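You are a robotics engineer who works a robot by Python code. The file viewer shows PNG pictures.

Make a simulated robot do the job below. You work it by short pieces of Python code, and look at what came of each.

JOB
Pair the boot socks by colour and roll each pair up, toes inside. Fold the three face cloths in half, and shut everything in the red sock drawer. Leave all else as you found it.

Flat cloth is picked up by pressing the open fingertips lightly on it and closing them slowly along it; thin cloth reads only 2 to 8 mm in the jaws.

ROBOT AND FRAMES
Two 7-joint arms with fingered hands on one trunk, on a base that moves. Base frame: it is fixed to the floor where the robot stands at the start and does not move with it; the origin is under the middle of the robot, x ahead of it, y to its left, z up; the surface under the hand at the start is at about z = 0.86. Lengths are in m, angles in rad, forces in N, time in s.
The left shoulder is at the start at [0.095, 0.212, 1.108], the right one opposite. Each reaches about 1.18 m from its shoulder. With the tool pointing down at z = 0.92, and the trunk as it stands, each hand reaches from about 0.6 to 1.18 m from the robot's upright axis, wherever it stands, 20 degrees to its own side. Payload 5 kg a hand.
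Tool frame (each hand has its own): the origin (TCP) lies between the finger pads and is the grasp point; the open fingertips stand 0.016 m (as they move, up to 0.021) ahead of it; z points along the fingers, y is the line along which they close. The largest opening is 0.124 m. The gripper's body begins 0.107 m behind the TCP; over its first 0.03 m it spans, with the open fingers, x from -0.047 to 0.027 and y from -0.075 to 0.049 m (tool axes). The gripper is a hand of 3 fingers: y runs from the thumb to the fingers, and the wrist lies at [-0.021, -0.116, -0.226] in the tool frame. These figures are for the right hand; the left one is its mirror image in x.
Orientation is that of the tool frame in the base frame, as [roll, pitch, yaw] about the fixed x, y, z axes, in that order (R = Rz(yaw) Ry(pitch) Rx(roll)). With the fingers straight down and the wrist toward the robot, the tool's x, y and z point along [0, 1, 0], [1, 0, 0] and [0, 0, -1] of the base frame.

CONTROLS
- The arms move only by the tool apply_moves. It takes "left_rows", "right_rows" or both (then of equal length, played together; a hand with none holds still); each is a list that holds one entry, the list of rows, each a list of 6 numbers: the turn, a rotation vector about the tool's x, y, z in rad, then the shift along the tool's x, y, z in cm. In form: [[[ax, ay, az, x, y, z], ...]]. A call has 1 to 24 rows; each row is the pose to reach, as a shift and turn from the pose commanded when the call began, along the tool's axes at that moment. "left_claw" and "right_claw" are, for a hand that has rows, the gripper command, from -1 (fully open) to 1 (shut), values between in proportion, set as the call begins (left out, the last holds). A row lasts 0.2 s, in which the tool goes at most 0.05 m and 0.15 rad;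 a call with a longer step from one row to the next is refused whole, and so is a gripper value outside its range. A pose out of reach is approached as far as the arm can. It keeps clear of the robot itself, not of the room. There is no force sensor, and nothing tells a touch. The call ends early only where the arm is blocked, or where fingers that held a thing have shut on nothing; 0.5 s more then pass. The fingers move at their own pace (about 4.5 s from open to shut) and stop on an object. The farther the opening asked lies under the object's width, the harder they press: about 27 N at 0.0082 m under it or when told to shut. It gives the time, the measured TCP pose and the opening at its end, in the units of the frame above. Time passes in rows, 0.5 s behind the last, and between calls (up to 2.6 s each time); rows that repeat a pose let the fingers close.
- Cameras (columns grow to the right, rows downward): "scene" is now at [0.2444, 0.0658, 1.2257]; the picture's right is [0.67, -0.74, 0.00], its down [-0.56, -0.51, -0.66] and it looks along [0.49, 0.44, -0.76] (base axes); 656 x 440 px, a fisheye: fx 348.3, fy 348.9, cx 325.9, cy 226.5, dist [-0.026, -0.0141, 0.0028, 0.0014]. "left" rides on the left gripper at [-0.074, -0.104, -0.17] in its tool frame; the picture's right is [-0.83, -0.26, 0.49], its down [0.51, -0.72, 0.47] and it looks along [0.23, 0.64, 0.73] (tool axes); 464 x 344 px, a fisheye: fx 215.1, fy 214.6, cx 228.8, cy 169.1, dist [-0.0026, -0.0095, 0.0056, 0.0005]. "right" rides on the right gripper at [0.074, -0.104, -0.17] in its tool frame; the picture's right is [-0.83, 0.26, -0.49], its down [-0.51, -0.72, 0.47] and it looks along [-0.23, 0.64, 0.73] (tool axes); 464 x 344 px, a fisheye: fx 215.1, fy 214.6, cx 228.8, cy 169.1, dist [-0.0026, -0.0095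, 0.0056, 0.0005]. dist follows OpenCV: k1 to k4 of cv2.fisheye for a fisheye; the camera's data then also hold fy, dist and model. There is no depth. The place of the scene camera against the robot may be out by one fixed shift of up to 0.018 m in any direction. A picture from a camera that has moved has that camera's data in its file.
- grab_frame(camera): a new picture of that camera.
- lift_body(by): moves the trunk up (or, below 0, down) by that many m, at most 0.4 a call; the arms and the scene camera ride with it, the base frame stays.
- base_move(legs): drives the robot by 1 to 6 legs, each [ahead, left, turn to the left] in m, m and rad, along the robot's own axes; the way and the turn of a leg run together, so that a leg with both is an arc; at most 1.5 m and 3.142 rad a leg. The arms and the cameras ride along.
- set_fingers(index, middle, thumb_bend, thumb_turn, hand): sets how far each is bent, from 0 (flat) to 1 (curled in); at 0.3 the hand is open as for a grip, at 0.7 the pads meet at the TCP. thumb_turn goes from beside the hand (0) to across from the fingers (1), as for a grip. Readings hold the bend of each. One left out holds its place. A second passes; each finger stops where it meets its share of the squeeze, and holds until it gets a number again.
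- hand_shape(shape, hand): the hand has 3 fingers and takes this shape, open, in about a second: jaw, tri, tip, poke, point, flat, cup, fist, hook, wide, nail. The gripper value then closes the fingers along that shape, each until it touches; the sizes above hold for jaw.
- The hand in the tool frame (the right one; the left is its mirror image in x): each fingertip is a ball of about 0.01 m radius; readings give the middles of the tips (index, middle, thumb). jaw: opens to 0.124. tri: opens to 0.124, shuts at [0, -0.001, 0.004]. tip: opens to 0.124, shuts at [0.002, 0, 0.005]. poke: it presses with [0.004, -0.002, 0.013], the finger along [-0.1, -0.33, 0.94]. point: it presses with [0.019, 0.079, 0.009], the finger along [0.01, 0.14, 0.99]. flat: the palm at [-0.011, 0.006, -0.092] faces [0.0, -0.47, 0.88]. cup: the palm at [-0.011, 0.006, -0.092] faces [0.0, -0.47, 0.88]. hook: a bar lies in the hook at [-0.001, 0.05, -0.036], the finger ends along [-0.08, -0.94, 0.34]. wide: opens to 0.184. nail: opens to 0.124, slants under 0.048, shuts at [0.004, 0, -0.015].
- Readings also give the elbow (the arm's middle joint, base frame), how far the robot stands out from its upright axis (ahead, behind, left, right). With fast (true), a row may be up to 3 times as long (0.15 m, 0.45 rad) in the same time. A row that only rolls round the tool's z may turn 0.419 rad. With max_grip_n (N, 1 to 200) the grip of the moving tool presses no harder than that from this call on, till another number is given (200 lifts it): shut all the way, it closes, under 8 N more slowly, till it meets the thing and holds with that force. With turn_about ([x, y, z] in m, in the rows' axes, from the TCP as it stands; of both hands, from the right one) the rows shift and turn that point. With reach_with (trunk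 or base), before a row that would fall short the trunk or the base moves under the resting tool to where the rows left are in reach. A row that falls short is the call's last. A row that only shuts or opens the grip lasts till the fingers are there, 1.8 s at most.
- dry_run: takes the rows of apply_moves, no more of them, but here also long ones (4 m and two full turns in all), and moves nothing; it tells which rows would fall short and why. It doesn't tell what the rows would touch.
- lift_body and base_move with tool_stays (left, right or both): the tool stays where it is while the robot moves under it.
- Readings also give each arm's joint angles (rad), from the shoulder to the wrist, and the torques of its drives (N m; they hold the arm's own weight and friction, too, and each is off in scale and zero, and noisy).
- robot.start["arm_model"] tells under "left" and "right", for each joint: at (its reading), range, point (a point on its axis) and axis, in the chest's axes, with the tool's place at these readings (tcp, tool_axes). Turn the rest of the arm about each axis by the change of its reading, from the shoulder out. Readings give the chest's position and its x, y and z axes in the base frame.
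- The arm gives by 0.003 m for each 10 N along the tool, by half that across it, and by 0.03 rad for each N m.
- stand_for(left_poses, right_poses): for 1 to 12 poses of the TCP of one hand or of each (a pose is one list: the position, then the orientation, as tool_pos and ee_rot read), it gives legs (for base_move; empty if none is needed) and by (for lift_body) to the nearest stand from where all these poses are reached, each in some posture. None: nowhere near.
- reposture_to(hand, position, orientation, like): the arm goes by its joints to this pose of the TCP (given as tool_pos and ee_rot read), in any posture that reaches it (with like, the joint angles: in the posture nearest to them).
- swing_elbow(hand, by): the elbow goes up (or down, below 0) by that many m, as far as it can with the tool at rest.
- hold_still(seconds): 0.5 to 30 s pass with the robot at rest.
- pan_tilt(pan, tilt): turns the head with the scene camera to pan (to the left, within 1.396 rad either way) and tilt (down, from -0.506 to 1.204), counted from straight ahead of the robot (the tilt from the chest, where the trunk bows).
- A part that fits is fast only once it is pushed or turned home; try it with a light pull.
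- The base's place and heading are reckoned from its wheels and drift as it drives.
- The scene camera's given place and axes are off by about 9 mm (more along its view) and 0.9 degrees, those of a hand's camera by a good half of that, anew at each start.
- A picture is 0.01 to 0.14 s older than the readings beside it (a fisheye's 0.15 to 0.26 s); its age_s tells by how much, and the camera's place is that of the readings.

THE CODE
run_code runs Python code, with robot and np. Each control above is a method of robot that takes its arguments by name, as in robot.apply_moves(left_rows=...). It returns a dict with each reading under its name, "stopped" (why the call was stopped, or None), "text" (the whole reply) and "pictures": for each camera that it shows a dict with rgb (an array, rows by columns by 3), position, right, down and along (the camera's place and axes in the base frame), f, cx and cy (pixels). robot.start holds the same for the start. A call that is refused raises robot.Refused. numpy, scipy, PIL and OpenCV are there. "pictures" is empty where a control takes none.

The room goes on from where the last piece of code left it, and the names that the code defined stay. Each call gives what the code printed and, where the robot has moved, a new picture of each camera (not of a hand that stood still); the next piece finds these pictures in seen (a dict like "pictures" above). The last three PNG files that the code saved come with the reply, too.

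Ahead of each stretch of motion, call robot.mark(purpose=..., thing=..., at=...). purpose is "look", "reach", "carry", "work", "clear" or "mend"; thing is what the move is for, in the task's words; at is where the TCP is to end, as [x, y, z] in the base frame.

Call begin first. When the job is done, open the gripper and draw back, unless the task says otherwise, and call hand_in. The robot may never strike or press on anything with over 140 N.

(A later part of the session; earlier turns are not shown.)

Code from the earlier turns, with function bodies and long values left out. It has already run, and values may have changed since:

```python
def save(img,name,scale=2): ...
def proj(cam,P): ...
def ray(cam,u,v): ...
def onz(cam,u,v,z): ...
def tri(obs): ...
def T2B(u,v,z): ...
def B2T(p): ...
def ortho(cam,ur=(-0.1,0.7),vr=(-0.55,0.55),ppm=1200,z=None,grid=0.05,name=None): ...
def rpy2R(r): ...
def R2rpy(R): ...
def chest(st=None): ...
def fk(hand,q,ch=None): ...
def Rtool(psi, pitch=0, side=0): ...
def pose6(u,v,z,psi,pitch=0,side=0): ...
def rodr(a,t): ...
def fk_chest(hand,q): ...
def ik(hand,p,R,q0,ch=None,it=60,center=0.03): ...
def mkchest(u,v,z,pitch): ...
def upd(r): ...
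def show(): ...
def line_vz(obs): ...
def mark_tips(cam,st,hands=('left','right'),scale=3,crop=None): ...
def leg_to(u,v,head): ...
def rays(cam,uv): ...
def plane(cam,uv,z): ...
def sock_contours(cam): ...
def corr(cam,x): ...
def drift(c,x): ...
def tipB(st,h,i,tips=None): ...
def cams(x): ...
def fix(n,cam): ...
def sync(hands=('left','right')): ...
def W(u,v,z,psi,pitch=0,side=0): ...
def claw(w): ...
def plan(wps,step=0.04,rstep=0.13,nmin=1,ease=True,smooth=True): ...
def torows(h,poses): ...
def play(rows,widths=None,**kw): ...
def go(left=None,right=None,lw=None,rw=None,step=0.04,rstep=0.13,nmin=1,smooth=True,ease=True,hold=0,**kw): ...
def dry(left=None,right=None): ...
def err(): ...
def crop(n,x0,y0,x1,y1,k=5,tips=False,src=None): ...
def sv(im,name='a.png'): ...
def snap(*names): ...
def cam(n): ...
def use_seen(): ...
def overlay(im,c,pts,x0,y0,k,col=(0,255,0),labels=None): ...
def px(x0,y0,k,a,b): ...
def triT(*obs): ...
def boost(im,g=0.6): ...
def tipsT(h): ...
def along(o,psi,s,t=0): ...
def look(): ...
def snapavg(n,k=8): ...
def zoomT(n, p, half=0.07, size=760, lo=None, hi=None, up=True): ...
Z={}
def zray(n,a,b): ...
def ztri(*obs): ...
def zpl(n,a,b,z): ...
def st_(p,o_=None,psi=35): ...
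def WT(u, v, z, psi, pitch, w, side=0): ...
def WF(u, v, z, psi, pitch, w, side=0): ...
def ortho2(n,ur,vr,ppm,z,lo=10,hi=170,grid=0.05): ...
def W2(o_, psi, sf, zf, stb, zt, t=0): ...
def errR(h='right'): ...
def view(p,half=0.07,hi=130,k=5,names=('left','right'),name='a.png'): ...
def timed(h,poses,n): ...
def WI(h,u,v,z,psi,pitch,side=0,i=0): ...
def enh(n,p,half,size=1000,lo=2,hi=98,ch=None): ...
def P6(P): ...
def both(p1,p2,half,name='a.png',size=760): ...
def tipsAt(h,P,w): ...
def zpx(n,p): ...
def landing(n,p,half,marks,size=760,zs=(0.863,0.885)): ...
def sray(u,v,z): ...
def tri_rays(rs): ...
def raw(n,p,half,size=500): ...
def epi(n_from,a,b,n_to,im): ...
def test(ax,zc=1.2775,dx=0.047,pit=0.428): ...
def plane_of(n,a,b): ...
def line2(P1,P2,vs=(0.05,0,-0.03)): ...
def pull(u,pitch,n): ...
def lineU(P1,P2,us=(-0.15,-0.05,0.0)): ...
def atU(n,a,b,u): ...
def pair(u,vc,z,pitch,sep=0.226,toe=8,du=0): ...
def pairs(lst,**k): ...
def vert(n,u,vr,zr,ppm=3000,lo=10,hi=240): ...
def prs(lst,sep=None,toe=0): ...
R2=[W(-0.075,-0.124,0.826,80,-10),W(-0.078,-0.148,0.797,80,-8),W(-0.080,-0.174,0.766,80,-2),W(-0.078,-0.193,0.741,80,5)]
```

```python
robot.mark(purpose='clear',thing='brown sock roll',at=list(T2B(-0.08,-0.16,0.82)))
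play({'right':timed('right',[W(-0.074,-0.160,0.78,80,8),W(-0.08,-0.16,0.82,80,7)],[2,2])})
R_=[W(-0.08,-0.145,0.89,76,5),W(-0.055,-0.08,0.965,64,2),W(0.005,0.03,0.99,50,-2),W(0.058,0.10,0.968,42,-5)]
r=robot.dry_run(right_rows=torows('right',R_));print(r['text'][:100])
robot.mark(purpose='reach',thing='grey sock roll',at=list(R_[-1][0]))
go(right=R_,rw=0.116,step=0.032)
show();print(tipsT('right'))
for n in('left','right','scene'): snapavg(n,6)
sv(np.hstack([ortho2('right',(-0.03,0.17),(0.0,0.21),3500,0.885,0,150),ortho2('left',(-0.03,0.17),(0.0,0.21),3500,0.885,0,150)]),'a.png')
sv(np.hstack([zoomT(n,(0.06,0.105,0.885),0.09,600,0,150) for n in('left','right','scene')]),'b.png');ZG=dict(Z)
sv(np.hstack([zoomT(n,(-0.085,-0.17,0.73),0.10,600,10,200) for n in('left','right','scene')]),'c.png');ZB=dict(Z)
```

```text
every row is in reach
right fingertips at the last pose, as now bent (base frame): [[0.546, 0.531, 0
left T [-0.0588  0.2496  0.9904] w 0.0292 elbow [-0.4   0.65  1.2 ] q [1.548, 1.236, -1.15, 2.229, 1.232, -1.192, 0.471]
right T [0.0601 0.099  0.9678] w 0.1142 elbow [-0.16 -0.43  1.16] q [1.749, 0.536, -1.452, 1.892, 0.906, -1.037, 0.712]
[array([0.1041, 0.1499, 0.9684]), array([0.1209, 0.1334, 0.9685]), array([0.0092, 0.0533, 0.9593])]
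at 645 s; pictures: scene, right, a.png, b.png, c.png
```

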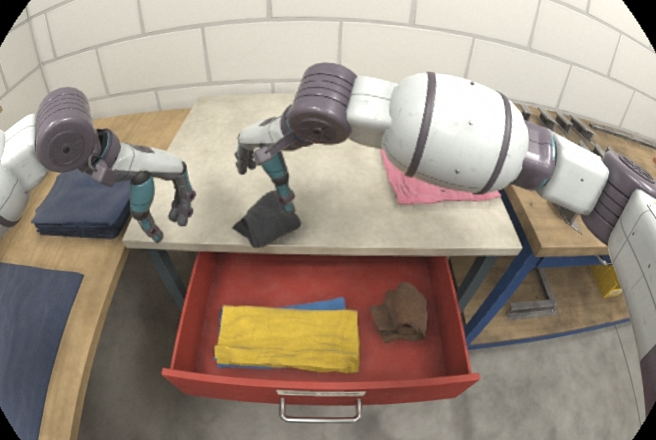

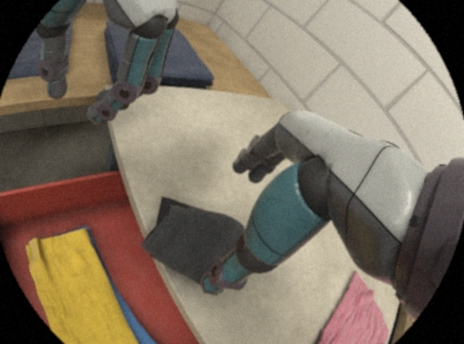

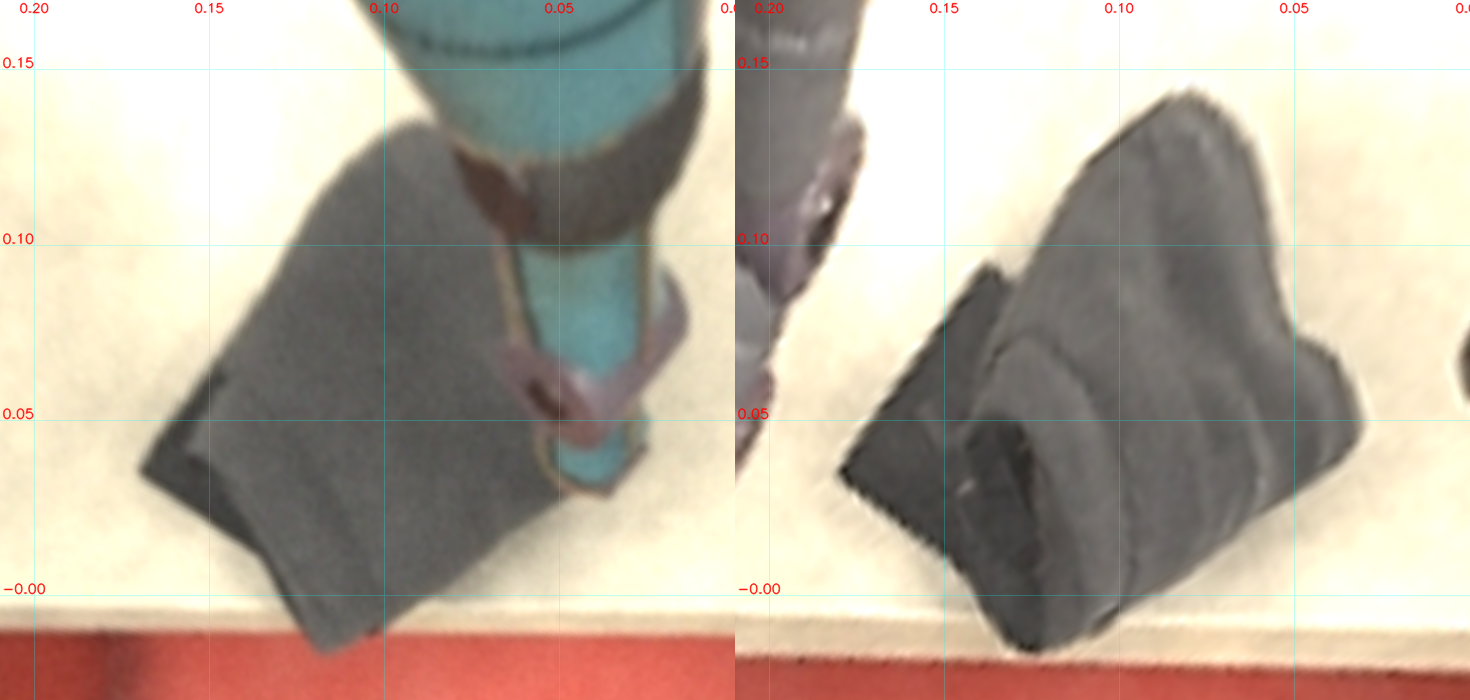

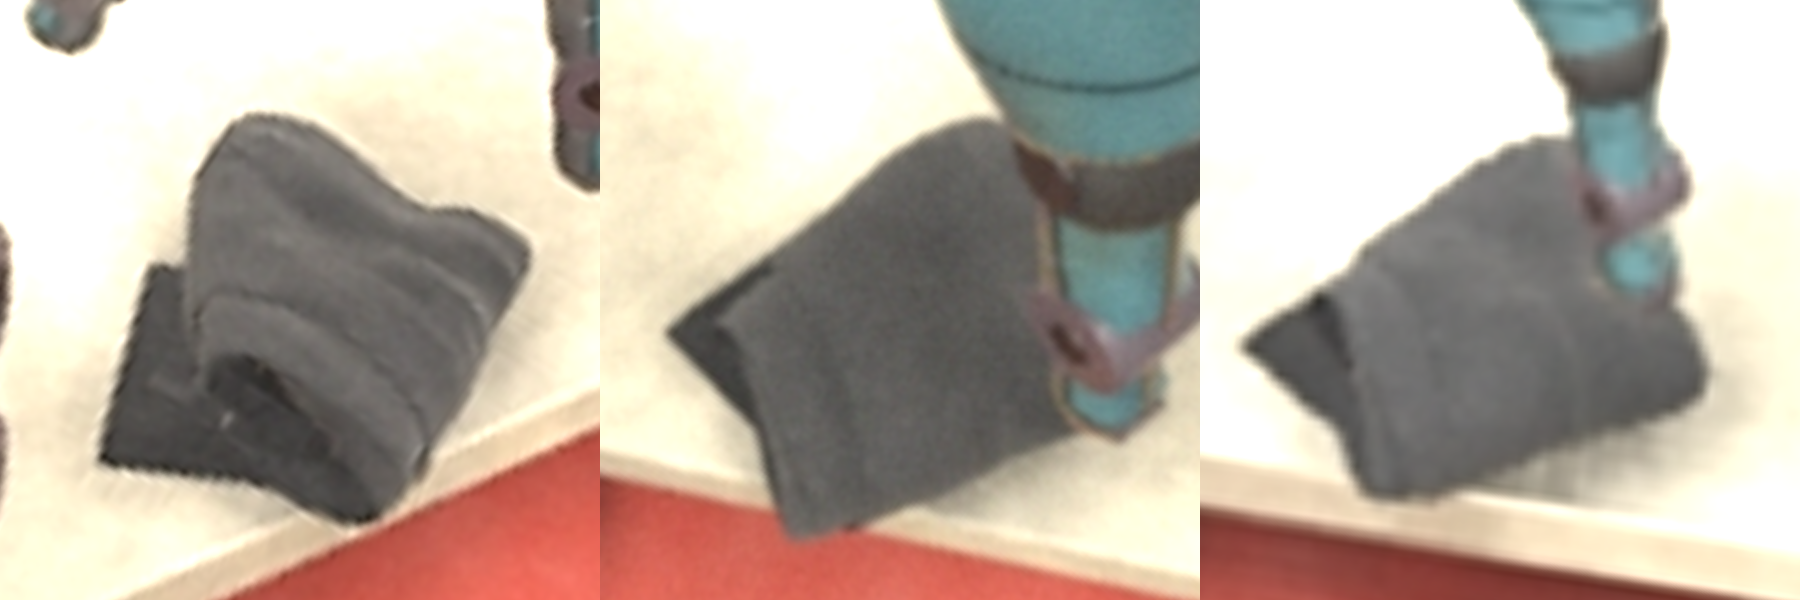

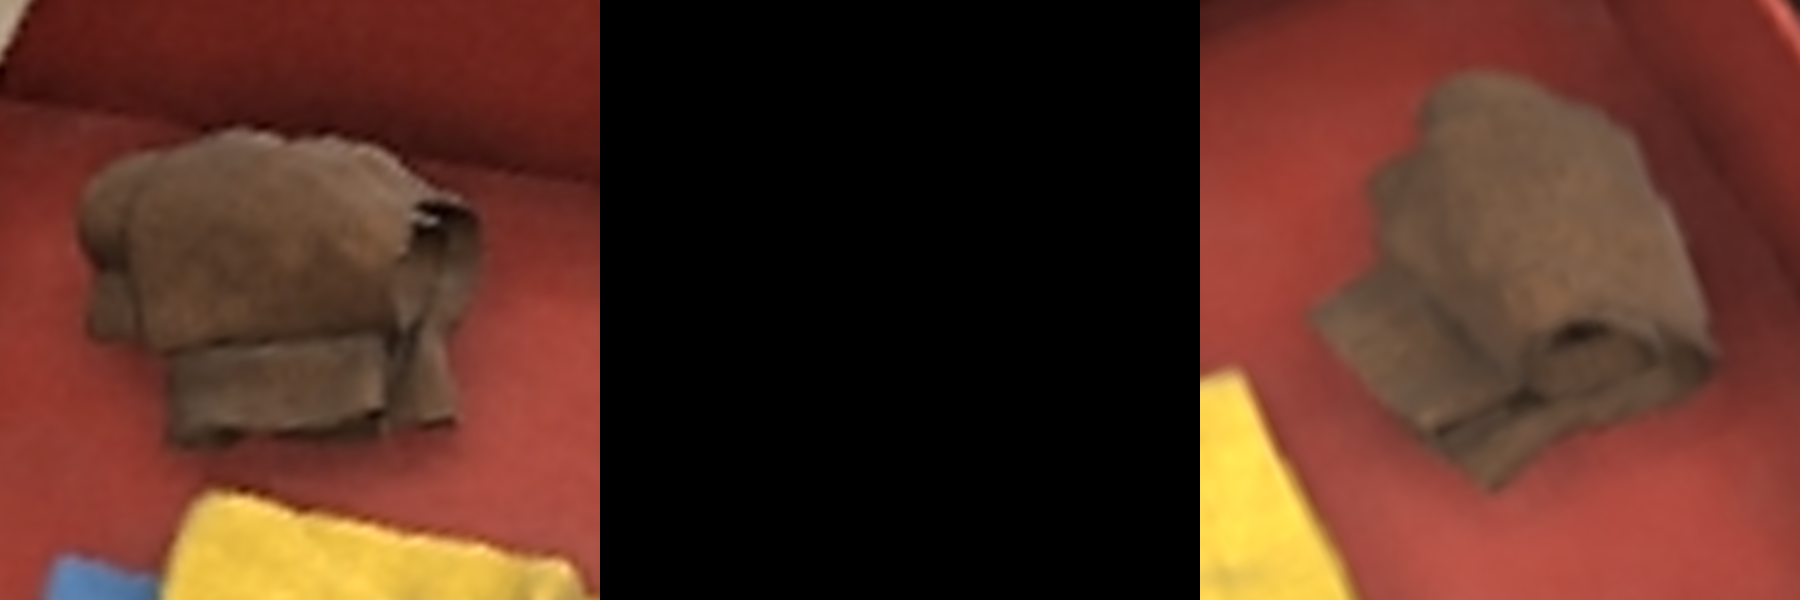

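```python
PG=W(0.046,0.101,0.888,47,-10)
robot.mark(purpose='reach',thing='grey sock roll',at=list(PG[0]))
go(right=[W(0.048,0.101,0.925,46,-9),PG],step=0.018)
print(tipsT('right'))
play({'right':timed('right',[PG],[14])},{'right':0.036})
show();print(tipsT('right'))
for n in('left','right','scene'): snapavg(n,6)
sv(np.hstack([zoomT(n,(0.05,0.11,0.89),0.09,600,0,150) for n in('left','right','scene')]),'b.png');ZG=dict(Z)
```

```text
[array([0.0871, 0.155 , 0.8939]), array([0.1053, 0.14  , 0.894 ]), array([0.0017, 0.0515, 0.8735])]
left T [-0.0587  0.2499  0.9901] w 0.0292 elbow [-0.4   0.65  1.2 ] q [1.545, 1.236, -1.152, 2.227, 1.229, -1.189, 0.471]
right T [0.0478 0.1006 0.8877] w 0.0184 elbow [-0.19 -0.44  1.11] q [1.614, 0.572, -1.492, 1.888, 0.756, -0.846, 0.67]
[array([0.0526, 0.1175, 0.8855]), array([0.0699, 0.103 , 0.8856]), array([0.0319, 0.0837, 0.8798])]
at 651 s; pictures: scene, right, b.png
```

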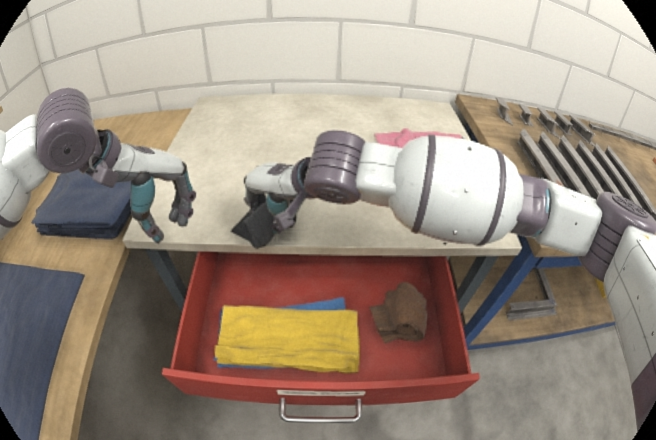

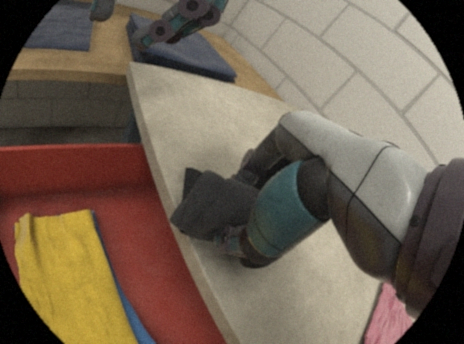

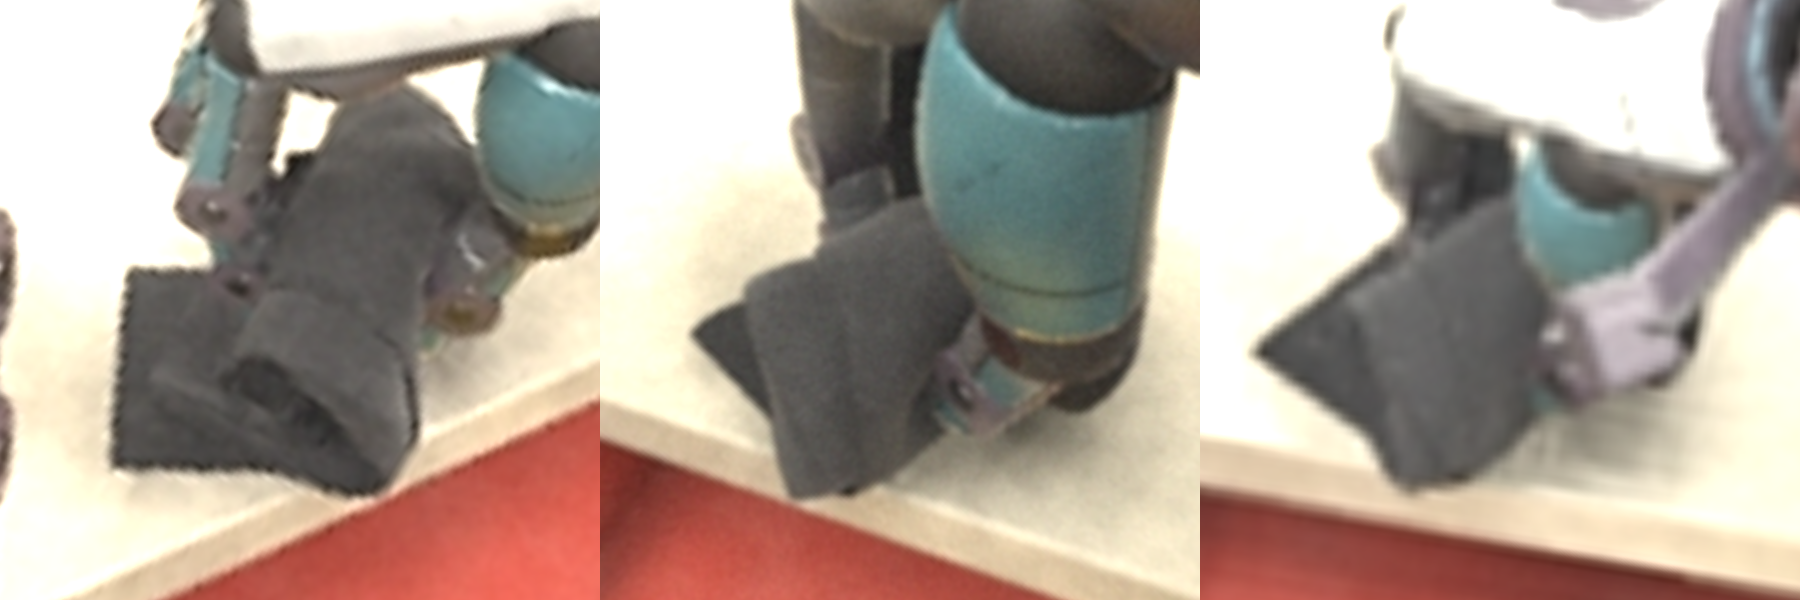

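```python
R1=[W(0.056,0.110,0.93,47,-10),W(0.052,0.105,0.995,50,-10),W(0.0,0.06,1.015,58,-10),W(-0.09,-0.02,0.985,72,-8),W(-0.165,-0.09,0.925,83,-8),W(-0.183,-0.11,0.875,85,-10),W(-0.184,-0.112,0.852,85,-10)]
R2=[W(-0.186,-0.195,0.741,85,5)]
r=robot.dry_run(right_rows=torows('right',R1+R2));print(r['text'][:100])
robot.mark(purpose='carry',thing='grey sock roll',at=list(R1[-1][0]))
go(right=R1,step=0.028)
show()
for n in('left','right','scene'): snapavg(n,6)
sv(np.hstack([zoomT(n,(-0.19,-0.11,0.785),0.11,600,0,170) for n in('left','right','scene')]),'b.png');ZG=dict(Z)
```

```text
every row is in reach
right fingertips at the last pose, as now bent (base frame): [[0.388, 0.135, 0
left T [-0.0585  0.25    0.9902] w 0.0292 elbow [-0.4   0.65  1.2 ] q [1.548, 1.236, -1.15, 2.229, 1.23, -1.192, 0.471]
right T [-0.1822 -0.1122  0.8521] w 0.0184 elbow [-0.39 -0.64  1.17] q [1.527, 1.169, -1.583, 2.253, 1.595, -0.606, -0.628]
at 657 s; pictures: scene, right, b.png
```

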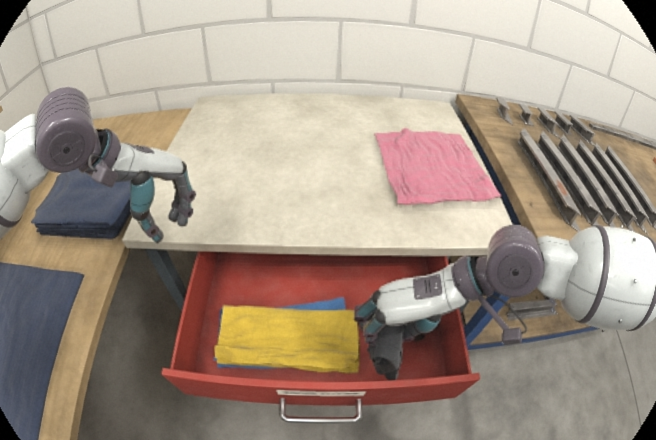

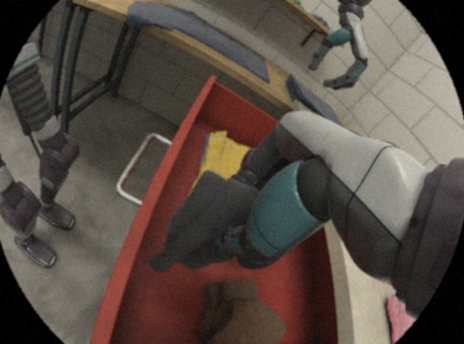

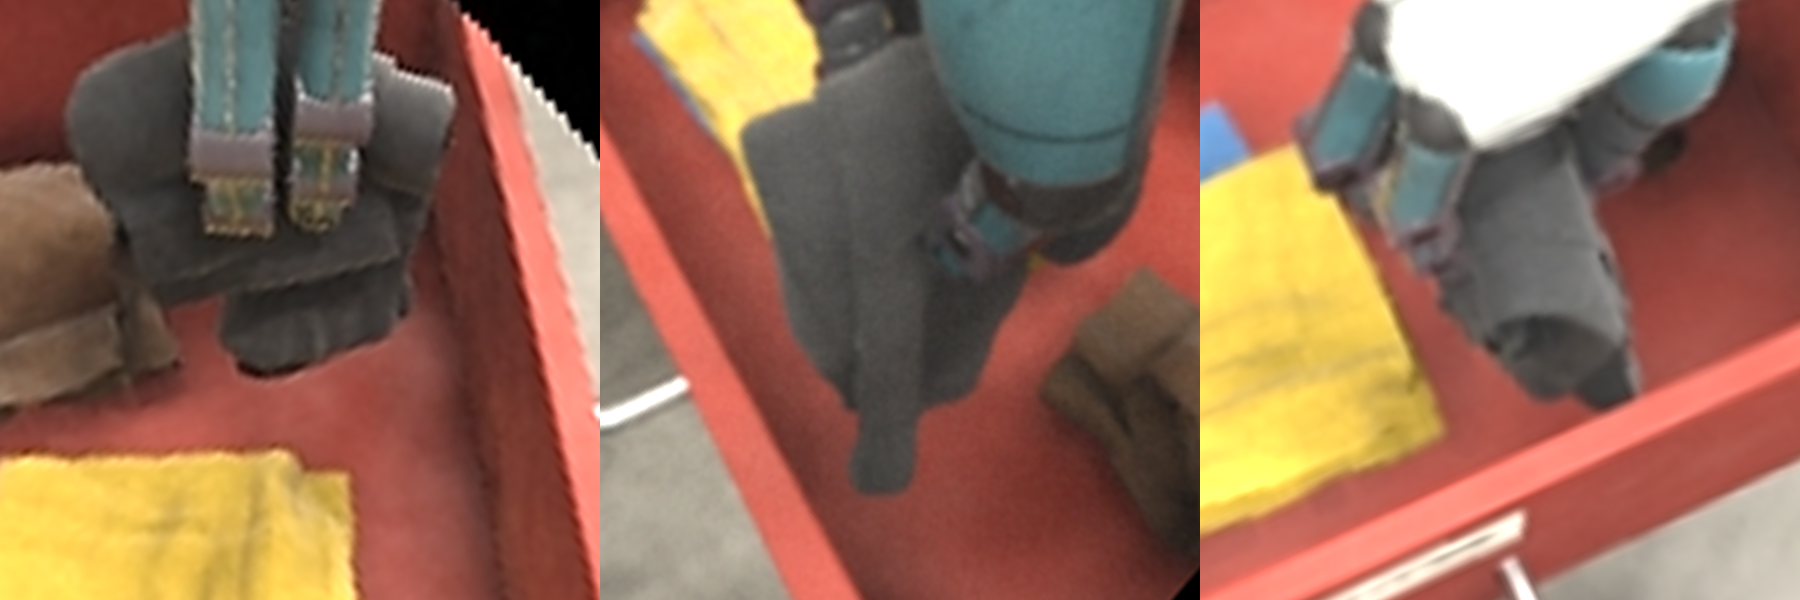

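```python
print('outer cuff corner',ztri(('left',408,310),('right',283,492)), ztri(('left',408,310),('right',283,492),('scene',425,405)))
print('far corner',ztri(('left',225,350),('right',375,385)))
print('roll left end bottom',ztri(('left',400,262),('scene',345,400)))
print('brown tail corner',ztri(('left',180,365),('right',442,395)))
print('yellow near right corner',ztri(('left',348,473),('scene',243,437)))
print('heel',zpl('left',70,110,0.87), 'left top',zpl('left',455,100,0.865))
```

```text
outer cuff corner (array([-0.231, -0.15 ,  0.732]), [0.0075, 0.0075]) (array([-0.231, -0.148,  0.731]), [0.0074, 0.008, 0.0033])
far corner (array([-0.164, -0.132,  0.73 ]), [0.0025, 0.0025])
roll left end bottom (array([-0.231, -0.108,  0.798]), [0.006, 0.006])
brown tail corner (array([-0.14 , -0.144,  0.711]), [0.0029, 0.0029])
yellow near right corner (array([-0.207, -0.077,  0.718]), [0.0007, 0.0007])
heel [-0.116 -0.124  0.87 ] left top [-0.243 -0.124  0.865]
at 657 s; pictures: none, as the robot has not moved
```

```python
R2=[W(-0.187,-0.119,0.834,85,-10),W(-0.189,-0.136,0.812,85,-10),W(-0.190,-0.159,0.787,85,-7),W(-0.191,-0.181,0.762,85,-2),W(-0.191,-0.197,0.741,85,5)]
robot.mark(purpose='carry',thing='grey sock roll',at=list(R2[-1][0]))
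go(right=R2,step=0.014)
show()
for n in('left','right','scene'): snapavg(n,6)
sv(np.hstack([zoomT(n,(-0.18,-0.17,0.73),0.10,600,0,170) for n in('left','right','scene')]),'b.png');ZG=dict(Z)
```

```text
left T [-0.0587  0.2498  0.9903] w 0.0292 elbow [-0.4   0.65  1.2 ] q [1.55, 1.236, -1.148, 2.229, 1.232, -1.192, 0.471]
right T [-0.1886 -0.1978  0.7408] w 0.018 elbow [-0.39 -0.64  1.15] q [1.466, 1.168, -1.676, 2.147, 1.353, -0.705, -0.581]
at 670 s; pictures: scene, right, b.png
```

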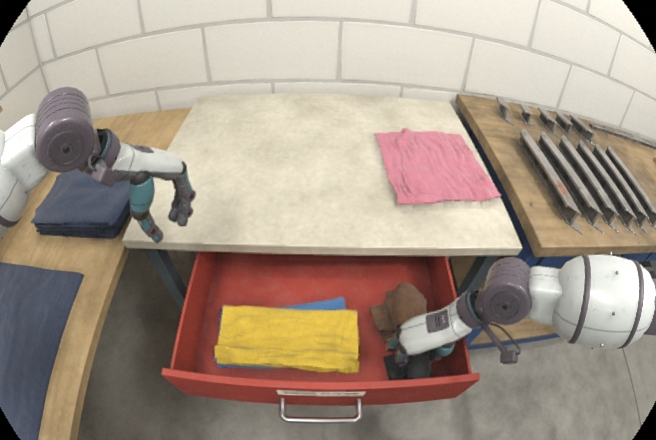

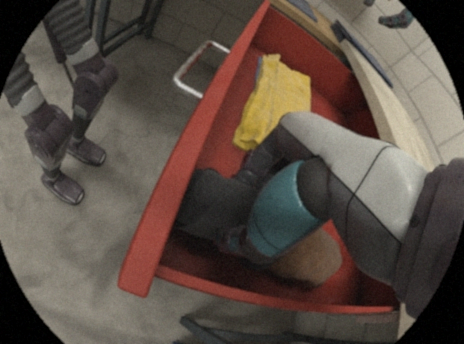

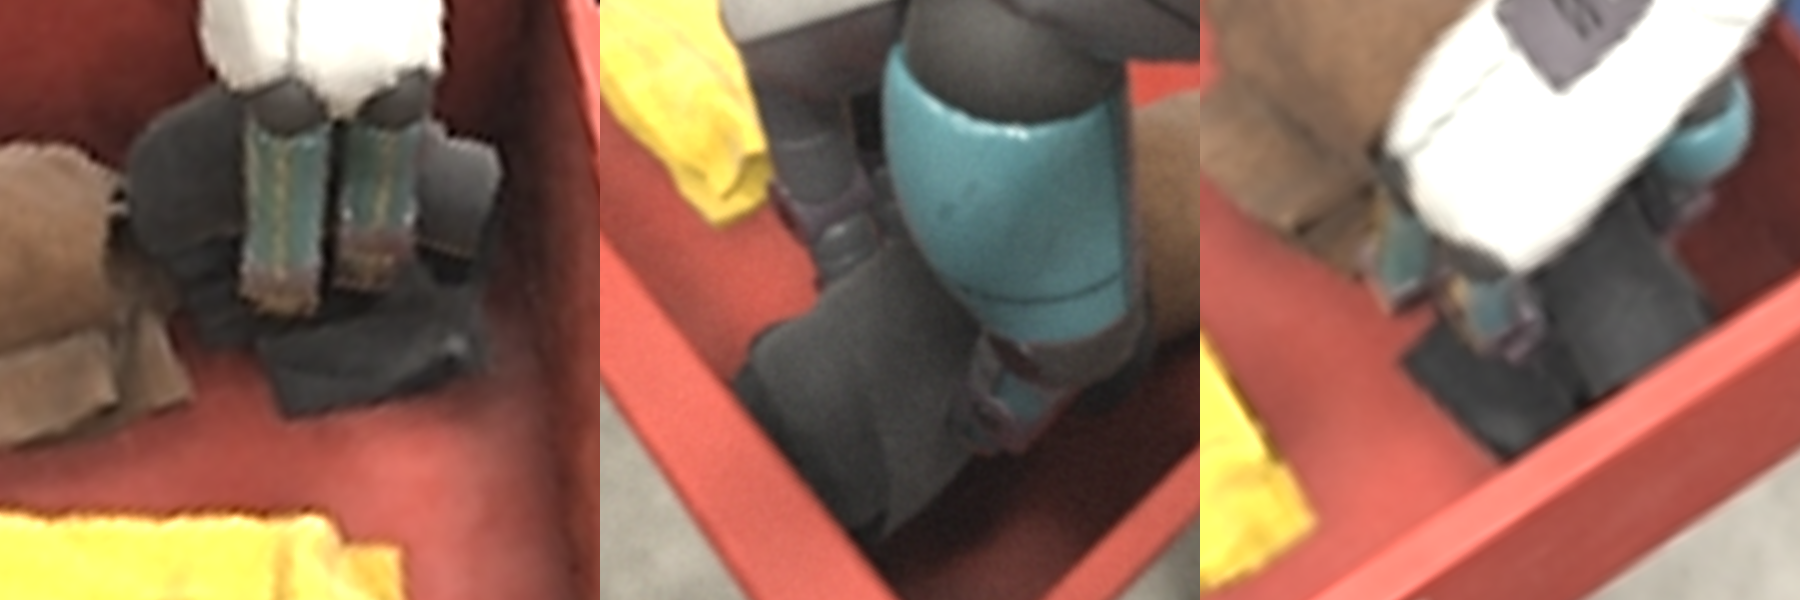

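```python
robot.mark(purpose='clear',thing='grey sock roll',at=list(T2B(-0.18,-0.165,0.86)))
play({'right':timed('right',[W(-0.190,-0.186,0.742,85,12)],[3])})
play({'right':timed('right',[W(-0.190,-0.161,0.750,85,10),W(-0.190,-0.161,0.753,85,9),W(-0.189,-0.164,0.785,85,8),W(-0.18,-0.166,0.86,82,6)],[10,1,2,3])},{'right':0.078})
show();print(tipsT('right'))
for n in('left','right','scene'): snapavg(n,6)
sv(np.hstack([zoomT(n,(-0.15,-0.17,0.73),0.12,600,0,170) for n in('left','right','scene')]),'b.png');ZG=dict(Z)
sv(ortho2('scene',(0.05,0.5),(-0.55,-0.1),2000,0.864,10,240),'a.png')
```

```text
left T [-0.0587  0.2501  0.9899] w 0.0292 elbow [-0.4   0.65  1.2 ] q [1.548, 1.236, -1.15, 2.229, 1.232, -1.192, 0.471]
right T [-0.1783 -0.1666  0.8596] w 0.0768 elbow [-0.38 -0.64  1.19] q [1.623, 1.173, -1.592, 2.293, 1.393, -0.88, -0.358]
[array([-0.1788, -0.1186,  0.8496]), array([-0.1565, -0.1211,  0.8495]), array([-0.1854, -0.2156,  0.862 ])]
at 676 s; pictures: scene, right, b.png, a.png
```

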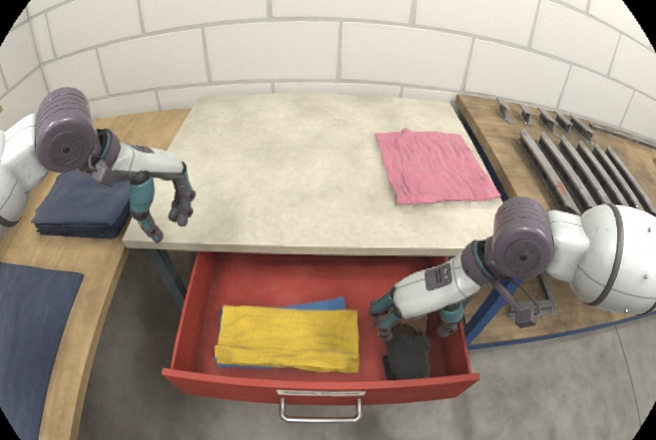

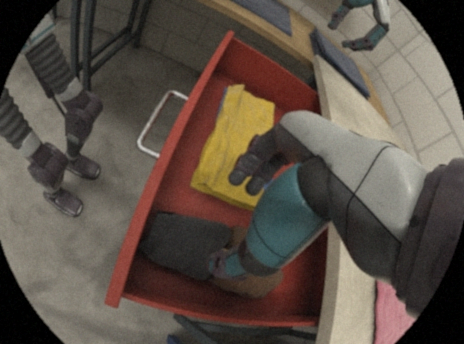

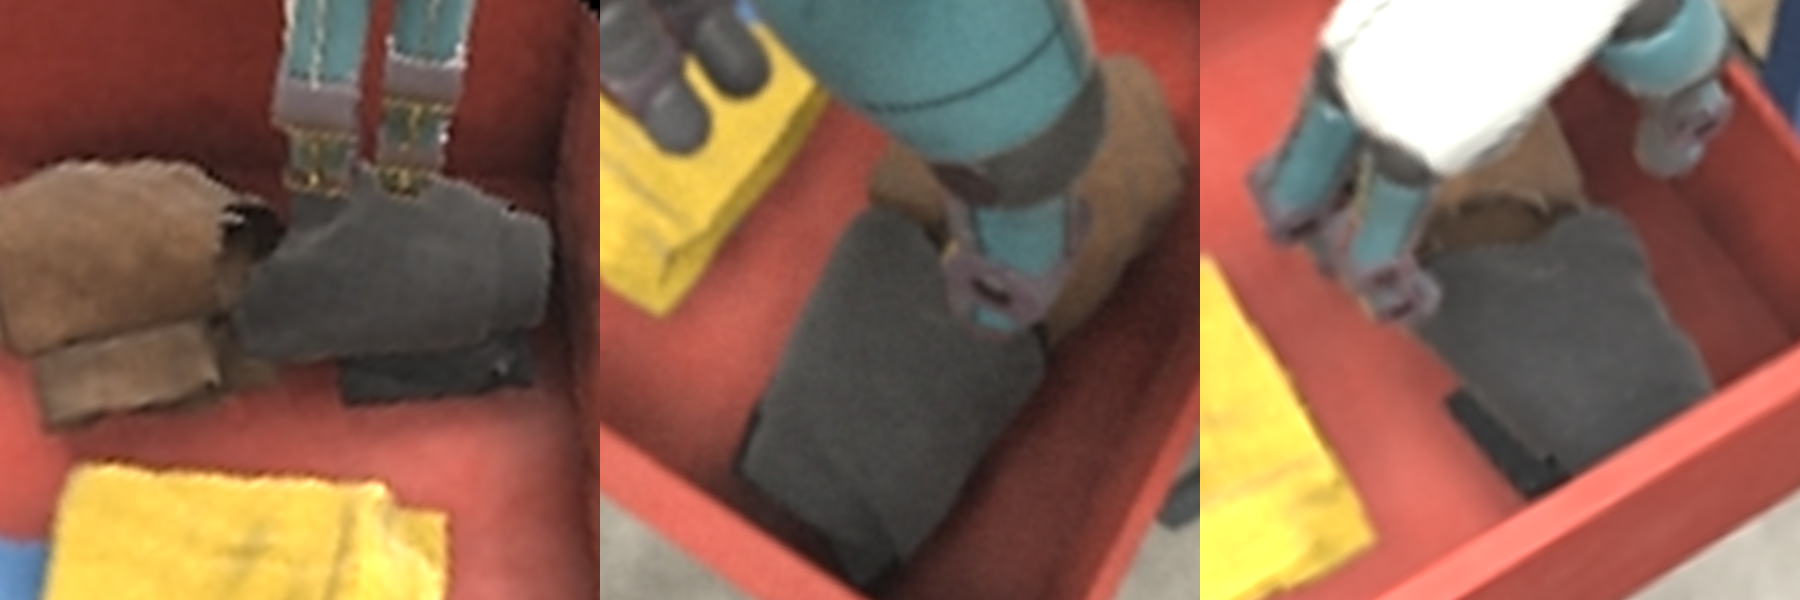

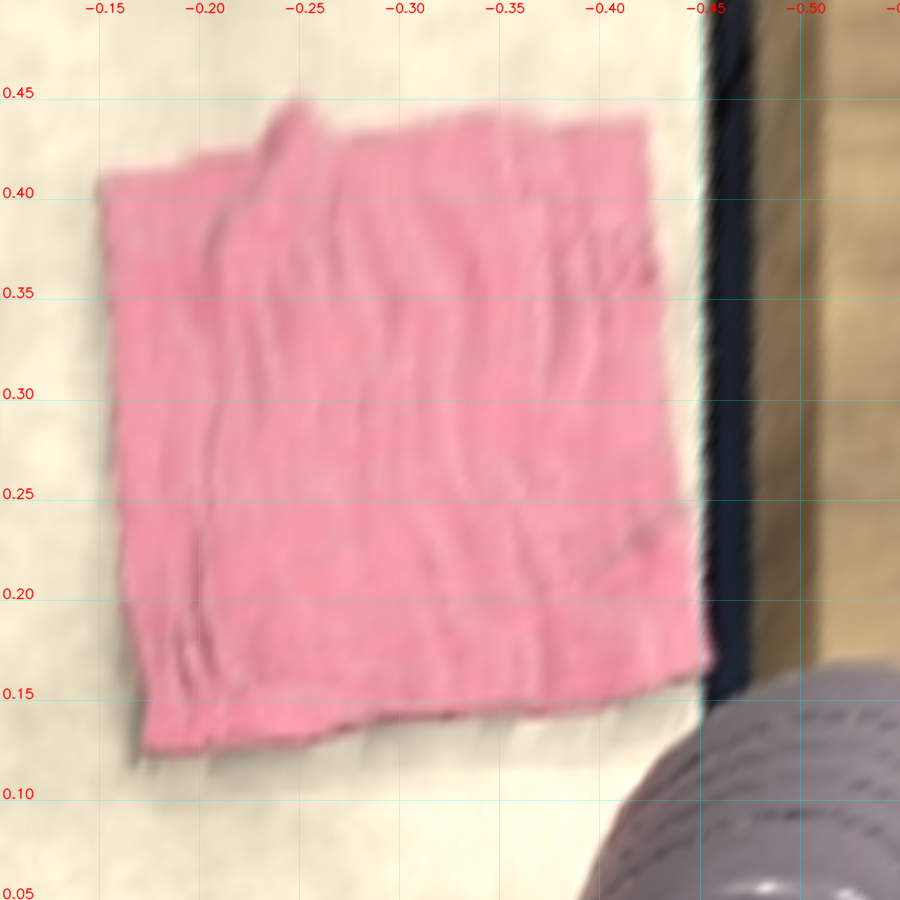

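```python
L=[W(-0.02,0.17,0.995,-22,6),W(0.04,0.02,0.99,-8,3),W(0.115,-0.14,0.96,4,0),W(0.150,-0.195,0.916,8,-2)]
R_=[W(-0.14,-0.20,0.95,62,6),W(-0.01,-0.32,0.995,30,3),W(0.135,-0.41,0.965,12,0),W(0.186,-0.428,0.918,8,-2)]
r=robot.dry_run(left_rows=torows('left',L),right_rows=torows('right',R_));print(r['text'][:300])
rows=plan({'left':L,'right':R_},0.032,0.13,1,True,True)
print(len(rows['left']),min(np.linalg.norm((a[0]+a[1]@np.array([-0.074,-0.104,-0.17]))-(b[0]+b[1]@np.array([0.074,-0.104,-0.17]))) for a,b in zip(rows['left'],rows['right'])))
```

```text
every row is in reach
left fingertips at the last pose, as now bent (base frame): [[0.742, 0.24, 0.912], [0.731, 0.262, 0.912], [0.693, 0.224, 0.911]]
right fingertips at the last pose, as now bent (base frame): [[0.867, 0.058, 0.914], [0.879, 0.038, 0.915], [0.784, 0.005, 0.913]]
19 0.08782461654457088
at 676 s; pictures: scene
```

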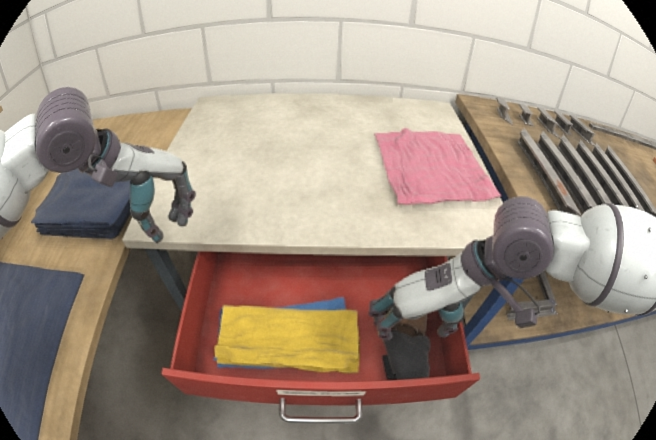

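```python
robot.mark(purpose='reach',thing='pink face cloth',at=list(R_[-1][0]))
play(rows,{'left':0.035,'right':0.035})
show();print(tipsT('left'),tipsT('right'))
for n in('left','right','scene'): snapavg(n,6)
sv(np.hstack([ortho2('left',(0.08,0.33),(-0.52,-0.12),2200,0.864,10,240),ortho2('right',(0.08,0.33),(-0.52,-0.12),2200,0.864,10,240)]),'a.png')
sv(np.hstack([zoomT(n,(0.145,-0.195,0.866),0.06,600,30,240) for n in('left','right','scene')]),'b.png');ZL=dict(Z)
sv(np.hstack([zoomT(n,(0.18,-0.44,0.866),0.06,600,30,240) for n in('left','right','scene')]),'c.png');ZR=dict(Z)
```

```text
left T [ 0.1511 -0.1955  0.9167] w 0.0323 elbow [-0.13  0.22  1.1 ] q [1.637, 0.101, -1.367, 1.447, 0.518, -1.566, 1.393]
right T [ 0.1887 -0.4286  0.918 ] w 0.0343 elbow [-0.34 -0.62  1.2 ] q [1.731, 1.1, -1.466, 1.546, 1.189, -0.792, 0.426]
[array([ 0.179 , -0.2002,  0.9129]), array([ 0.1758, -0.1756,  0.9125]), array([ 0.1234, -0.1996,  0.9118])] [array([ 0.2148, -0.4169,  0.9143]), array([ 0.2175, -0.4388,  0.9136]), array([ 0.1604, -0.4326,  0.9133])]
at 680 s; pictures: scene, right, left, a.png, b.png, c.png
```

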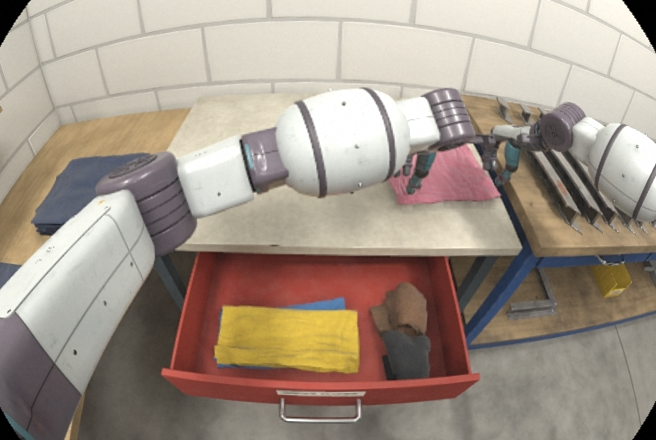

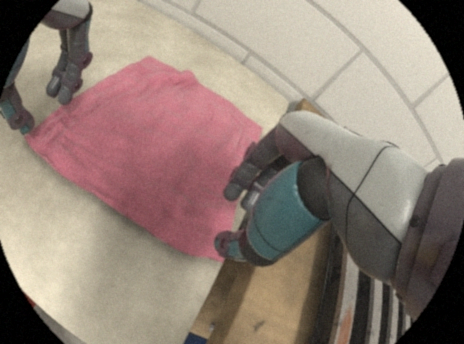

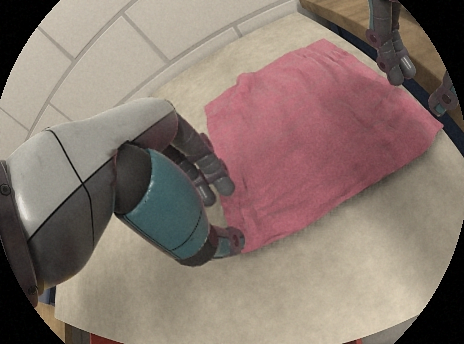

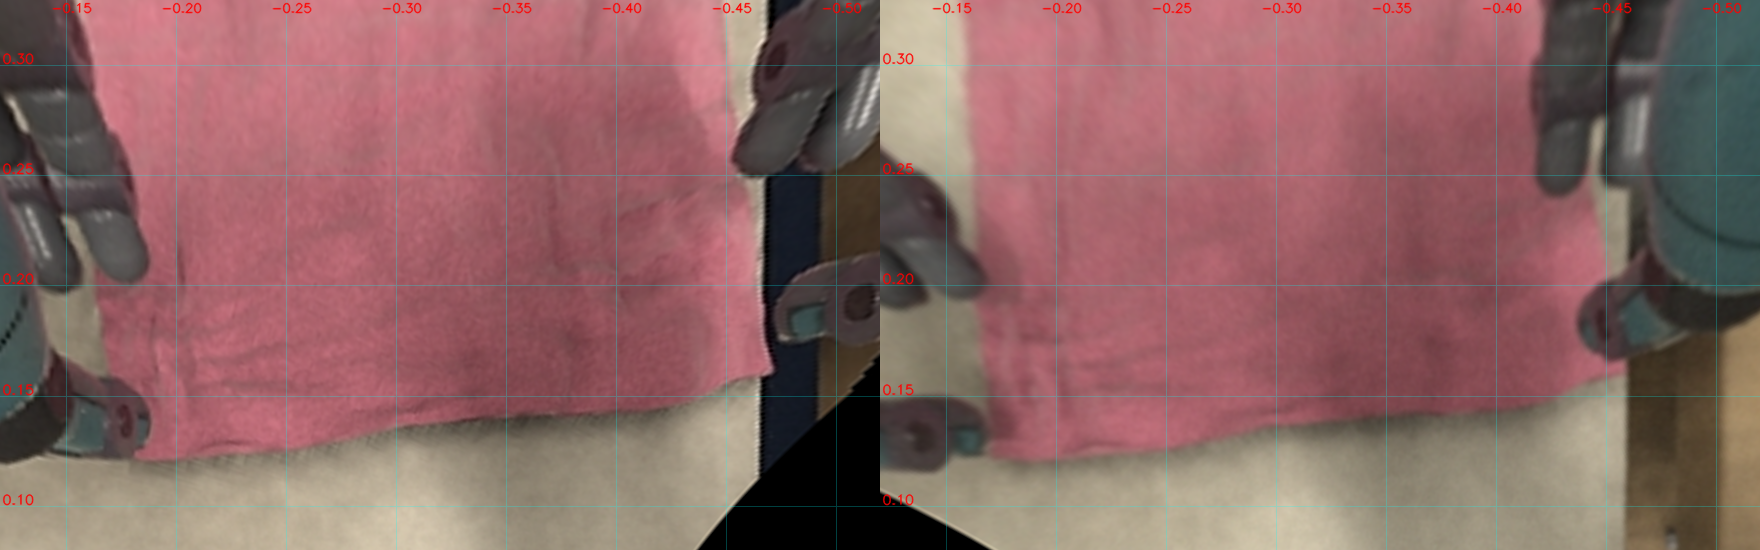

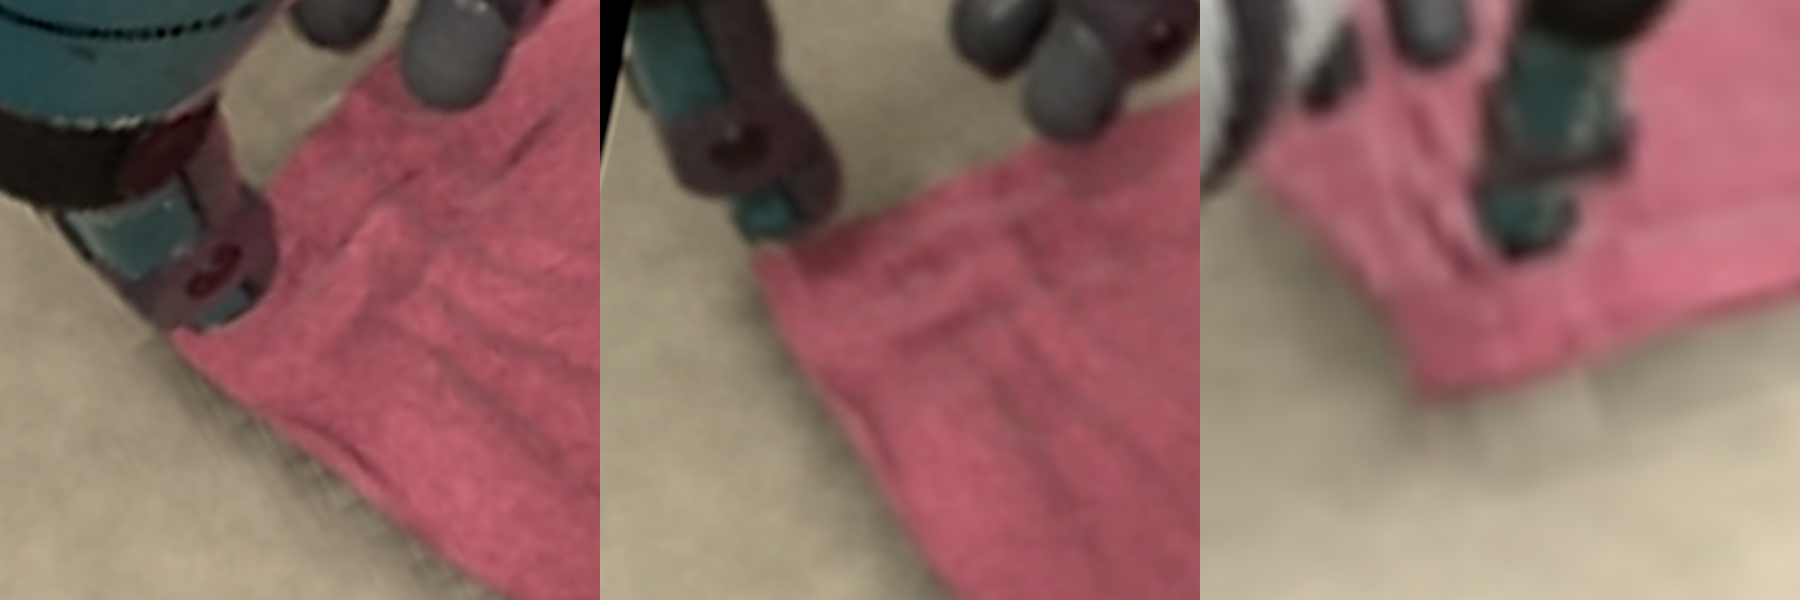

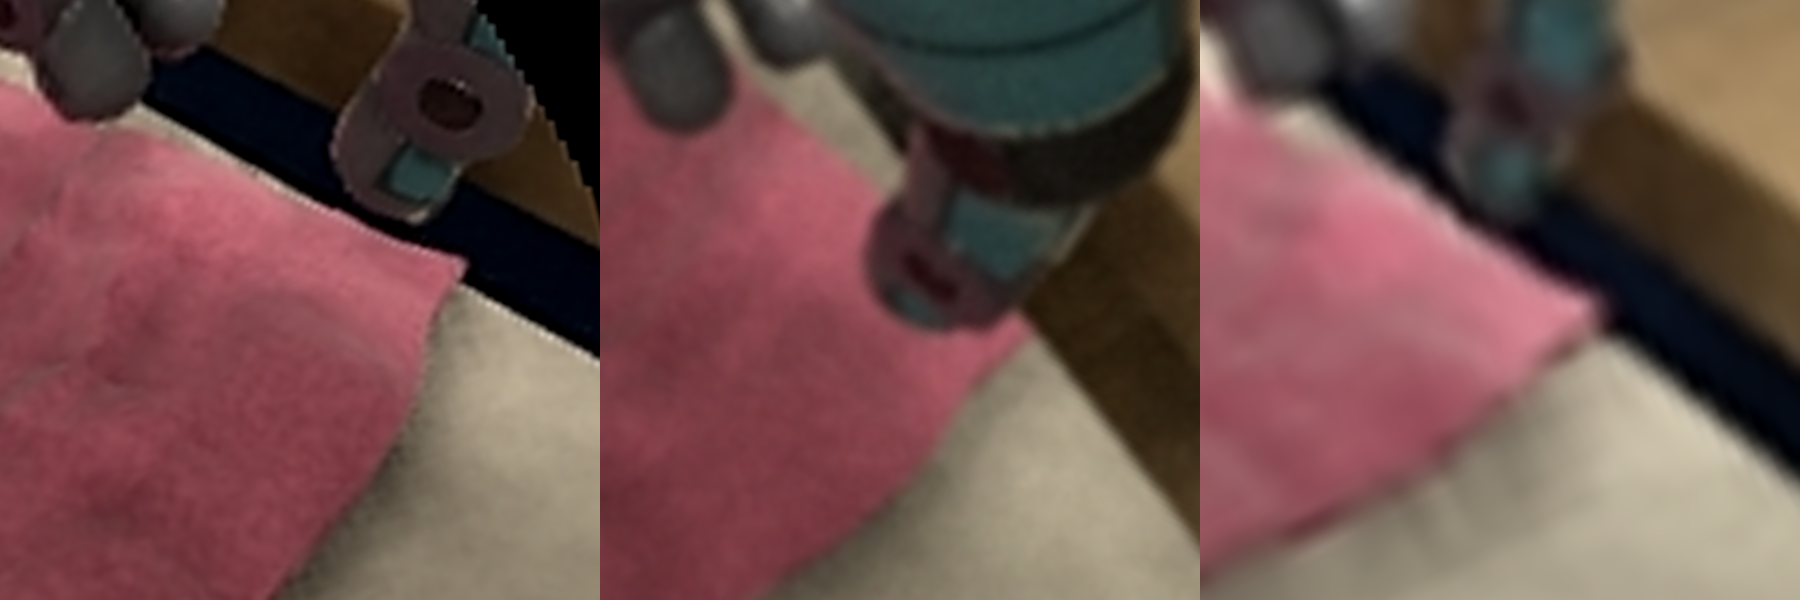

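```python
PL=W(0.153,-0.189,0.8735,7,-2);PR=W(0.180,-0.434,0.8725,8,-2)
robot.mark(purpose='reach',thing='pink face cloth',at=list(PR[0]))
go(left=PL,right=PR,step=0.012)
show();print(tipsT('left'),tipsT('right'))
r=play({'left':timed('left',[PL],[9]),'right':timed('right',[PR],[9])},{'left':0,'right':0})
show();print(tipsT('left'),tipsT('right'))
PL=W(0.158,-0.187,0.912,7,-2);PR=W(0.185,-0.432,0.912,8,-2)
robot.mark(purpose='work',thing='pink face cloth',at=list(PR[0]))
go(left=PL,right=PR,step=0.012)
for n in('left','right','scene'): snapavg(n,4)
sv(np.hstack([zoomT(n,(0.16,-0.19,0.89),0.07,600,30,240) for n in('left','right','scene')]),'a.png')
sv(np.hstack([zoomT(n,(0.19,-0.43,0.89),0.07,600,30,240) for n in('left','right','scene')]),'b.png')
```

```text
left T [ 0.1539 -0.1893  0.8784] w 0.034 elbow [-0.14  0.23  1.09] q [1.602, 0.113, -1.396, 1.422, 0.496, -1.497, 1.391]
right T [ 0.1813 -0.4341  0.8754] w 0.0343 elbow [-0.34 -0.62  1.19] q [1.667, 1.098, -1.47, 1.527, 1.154, -0.724, 0.436]
[array([ 0.1817, -0.1946,  0.8746]), array([ 0.1791, -0.17  ,  0.8741]), array([ 0.1275, -0.1932,  0.8744])] [array([ 0.2075, -0.4223,  0.8718]), array([ 0.2102, -0.4442,  0.8711]), array([ 0.1543, -0.438 ,  0.8712])]
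left T [ 0.1539 -0.1897  0.8783] w 0.0 elbow [-0.14  0.23  1.09] q [1.602, 0.113, -1.398, 1.424, 0.492, -1.496, 1.393]
right T [ 0.1814 -0.4335  0.8758] w 0.0 elbow [-0.34 -0.62  1.19] q [1.669, 1.098, -1.47, 1.527, 1.155, -0.726, 0.436]
[array([ 0.1623, -0.1957,  0.8724]), array([ 0.1558, -0.173 ,  0.8745]), array([ 0.1419, -0.1893,  0.8745])] [array([ 0.1855, -0.4244,  0.8702]), array([ 0.184 , -0.4496,  0.8732]), array([ 0.1683, -0.4348,  0.8717])]
at 686 s; pictures: scene, right, left, a.png, b.png
```

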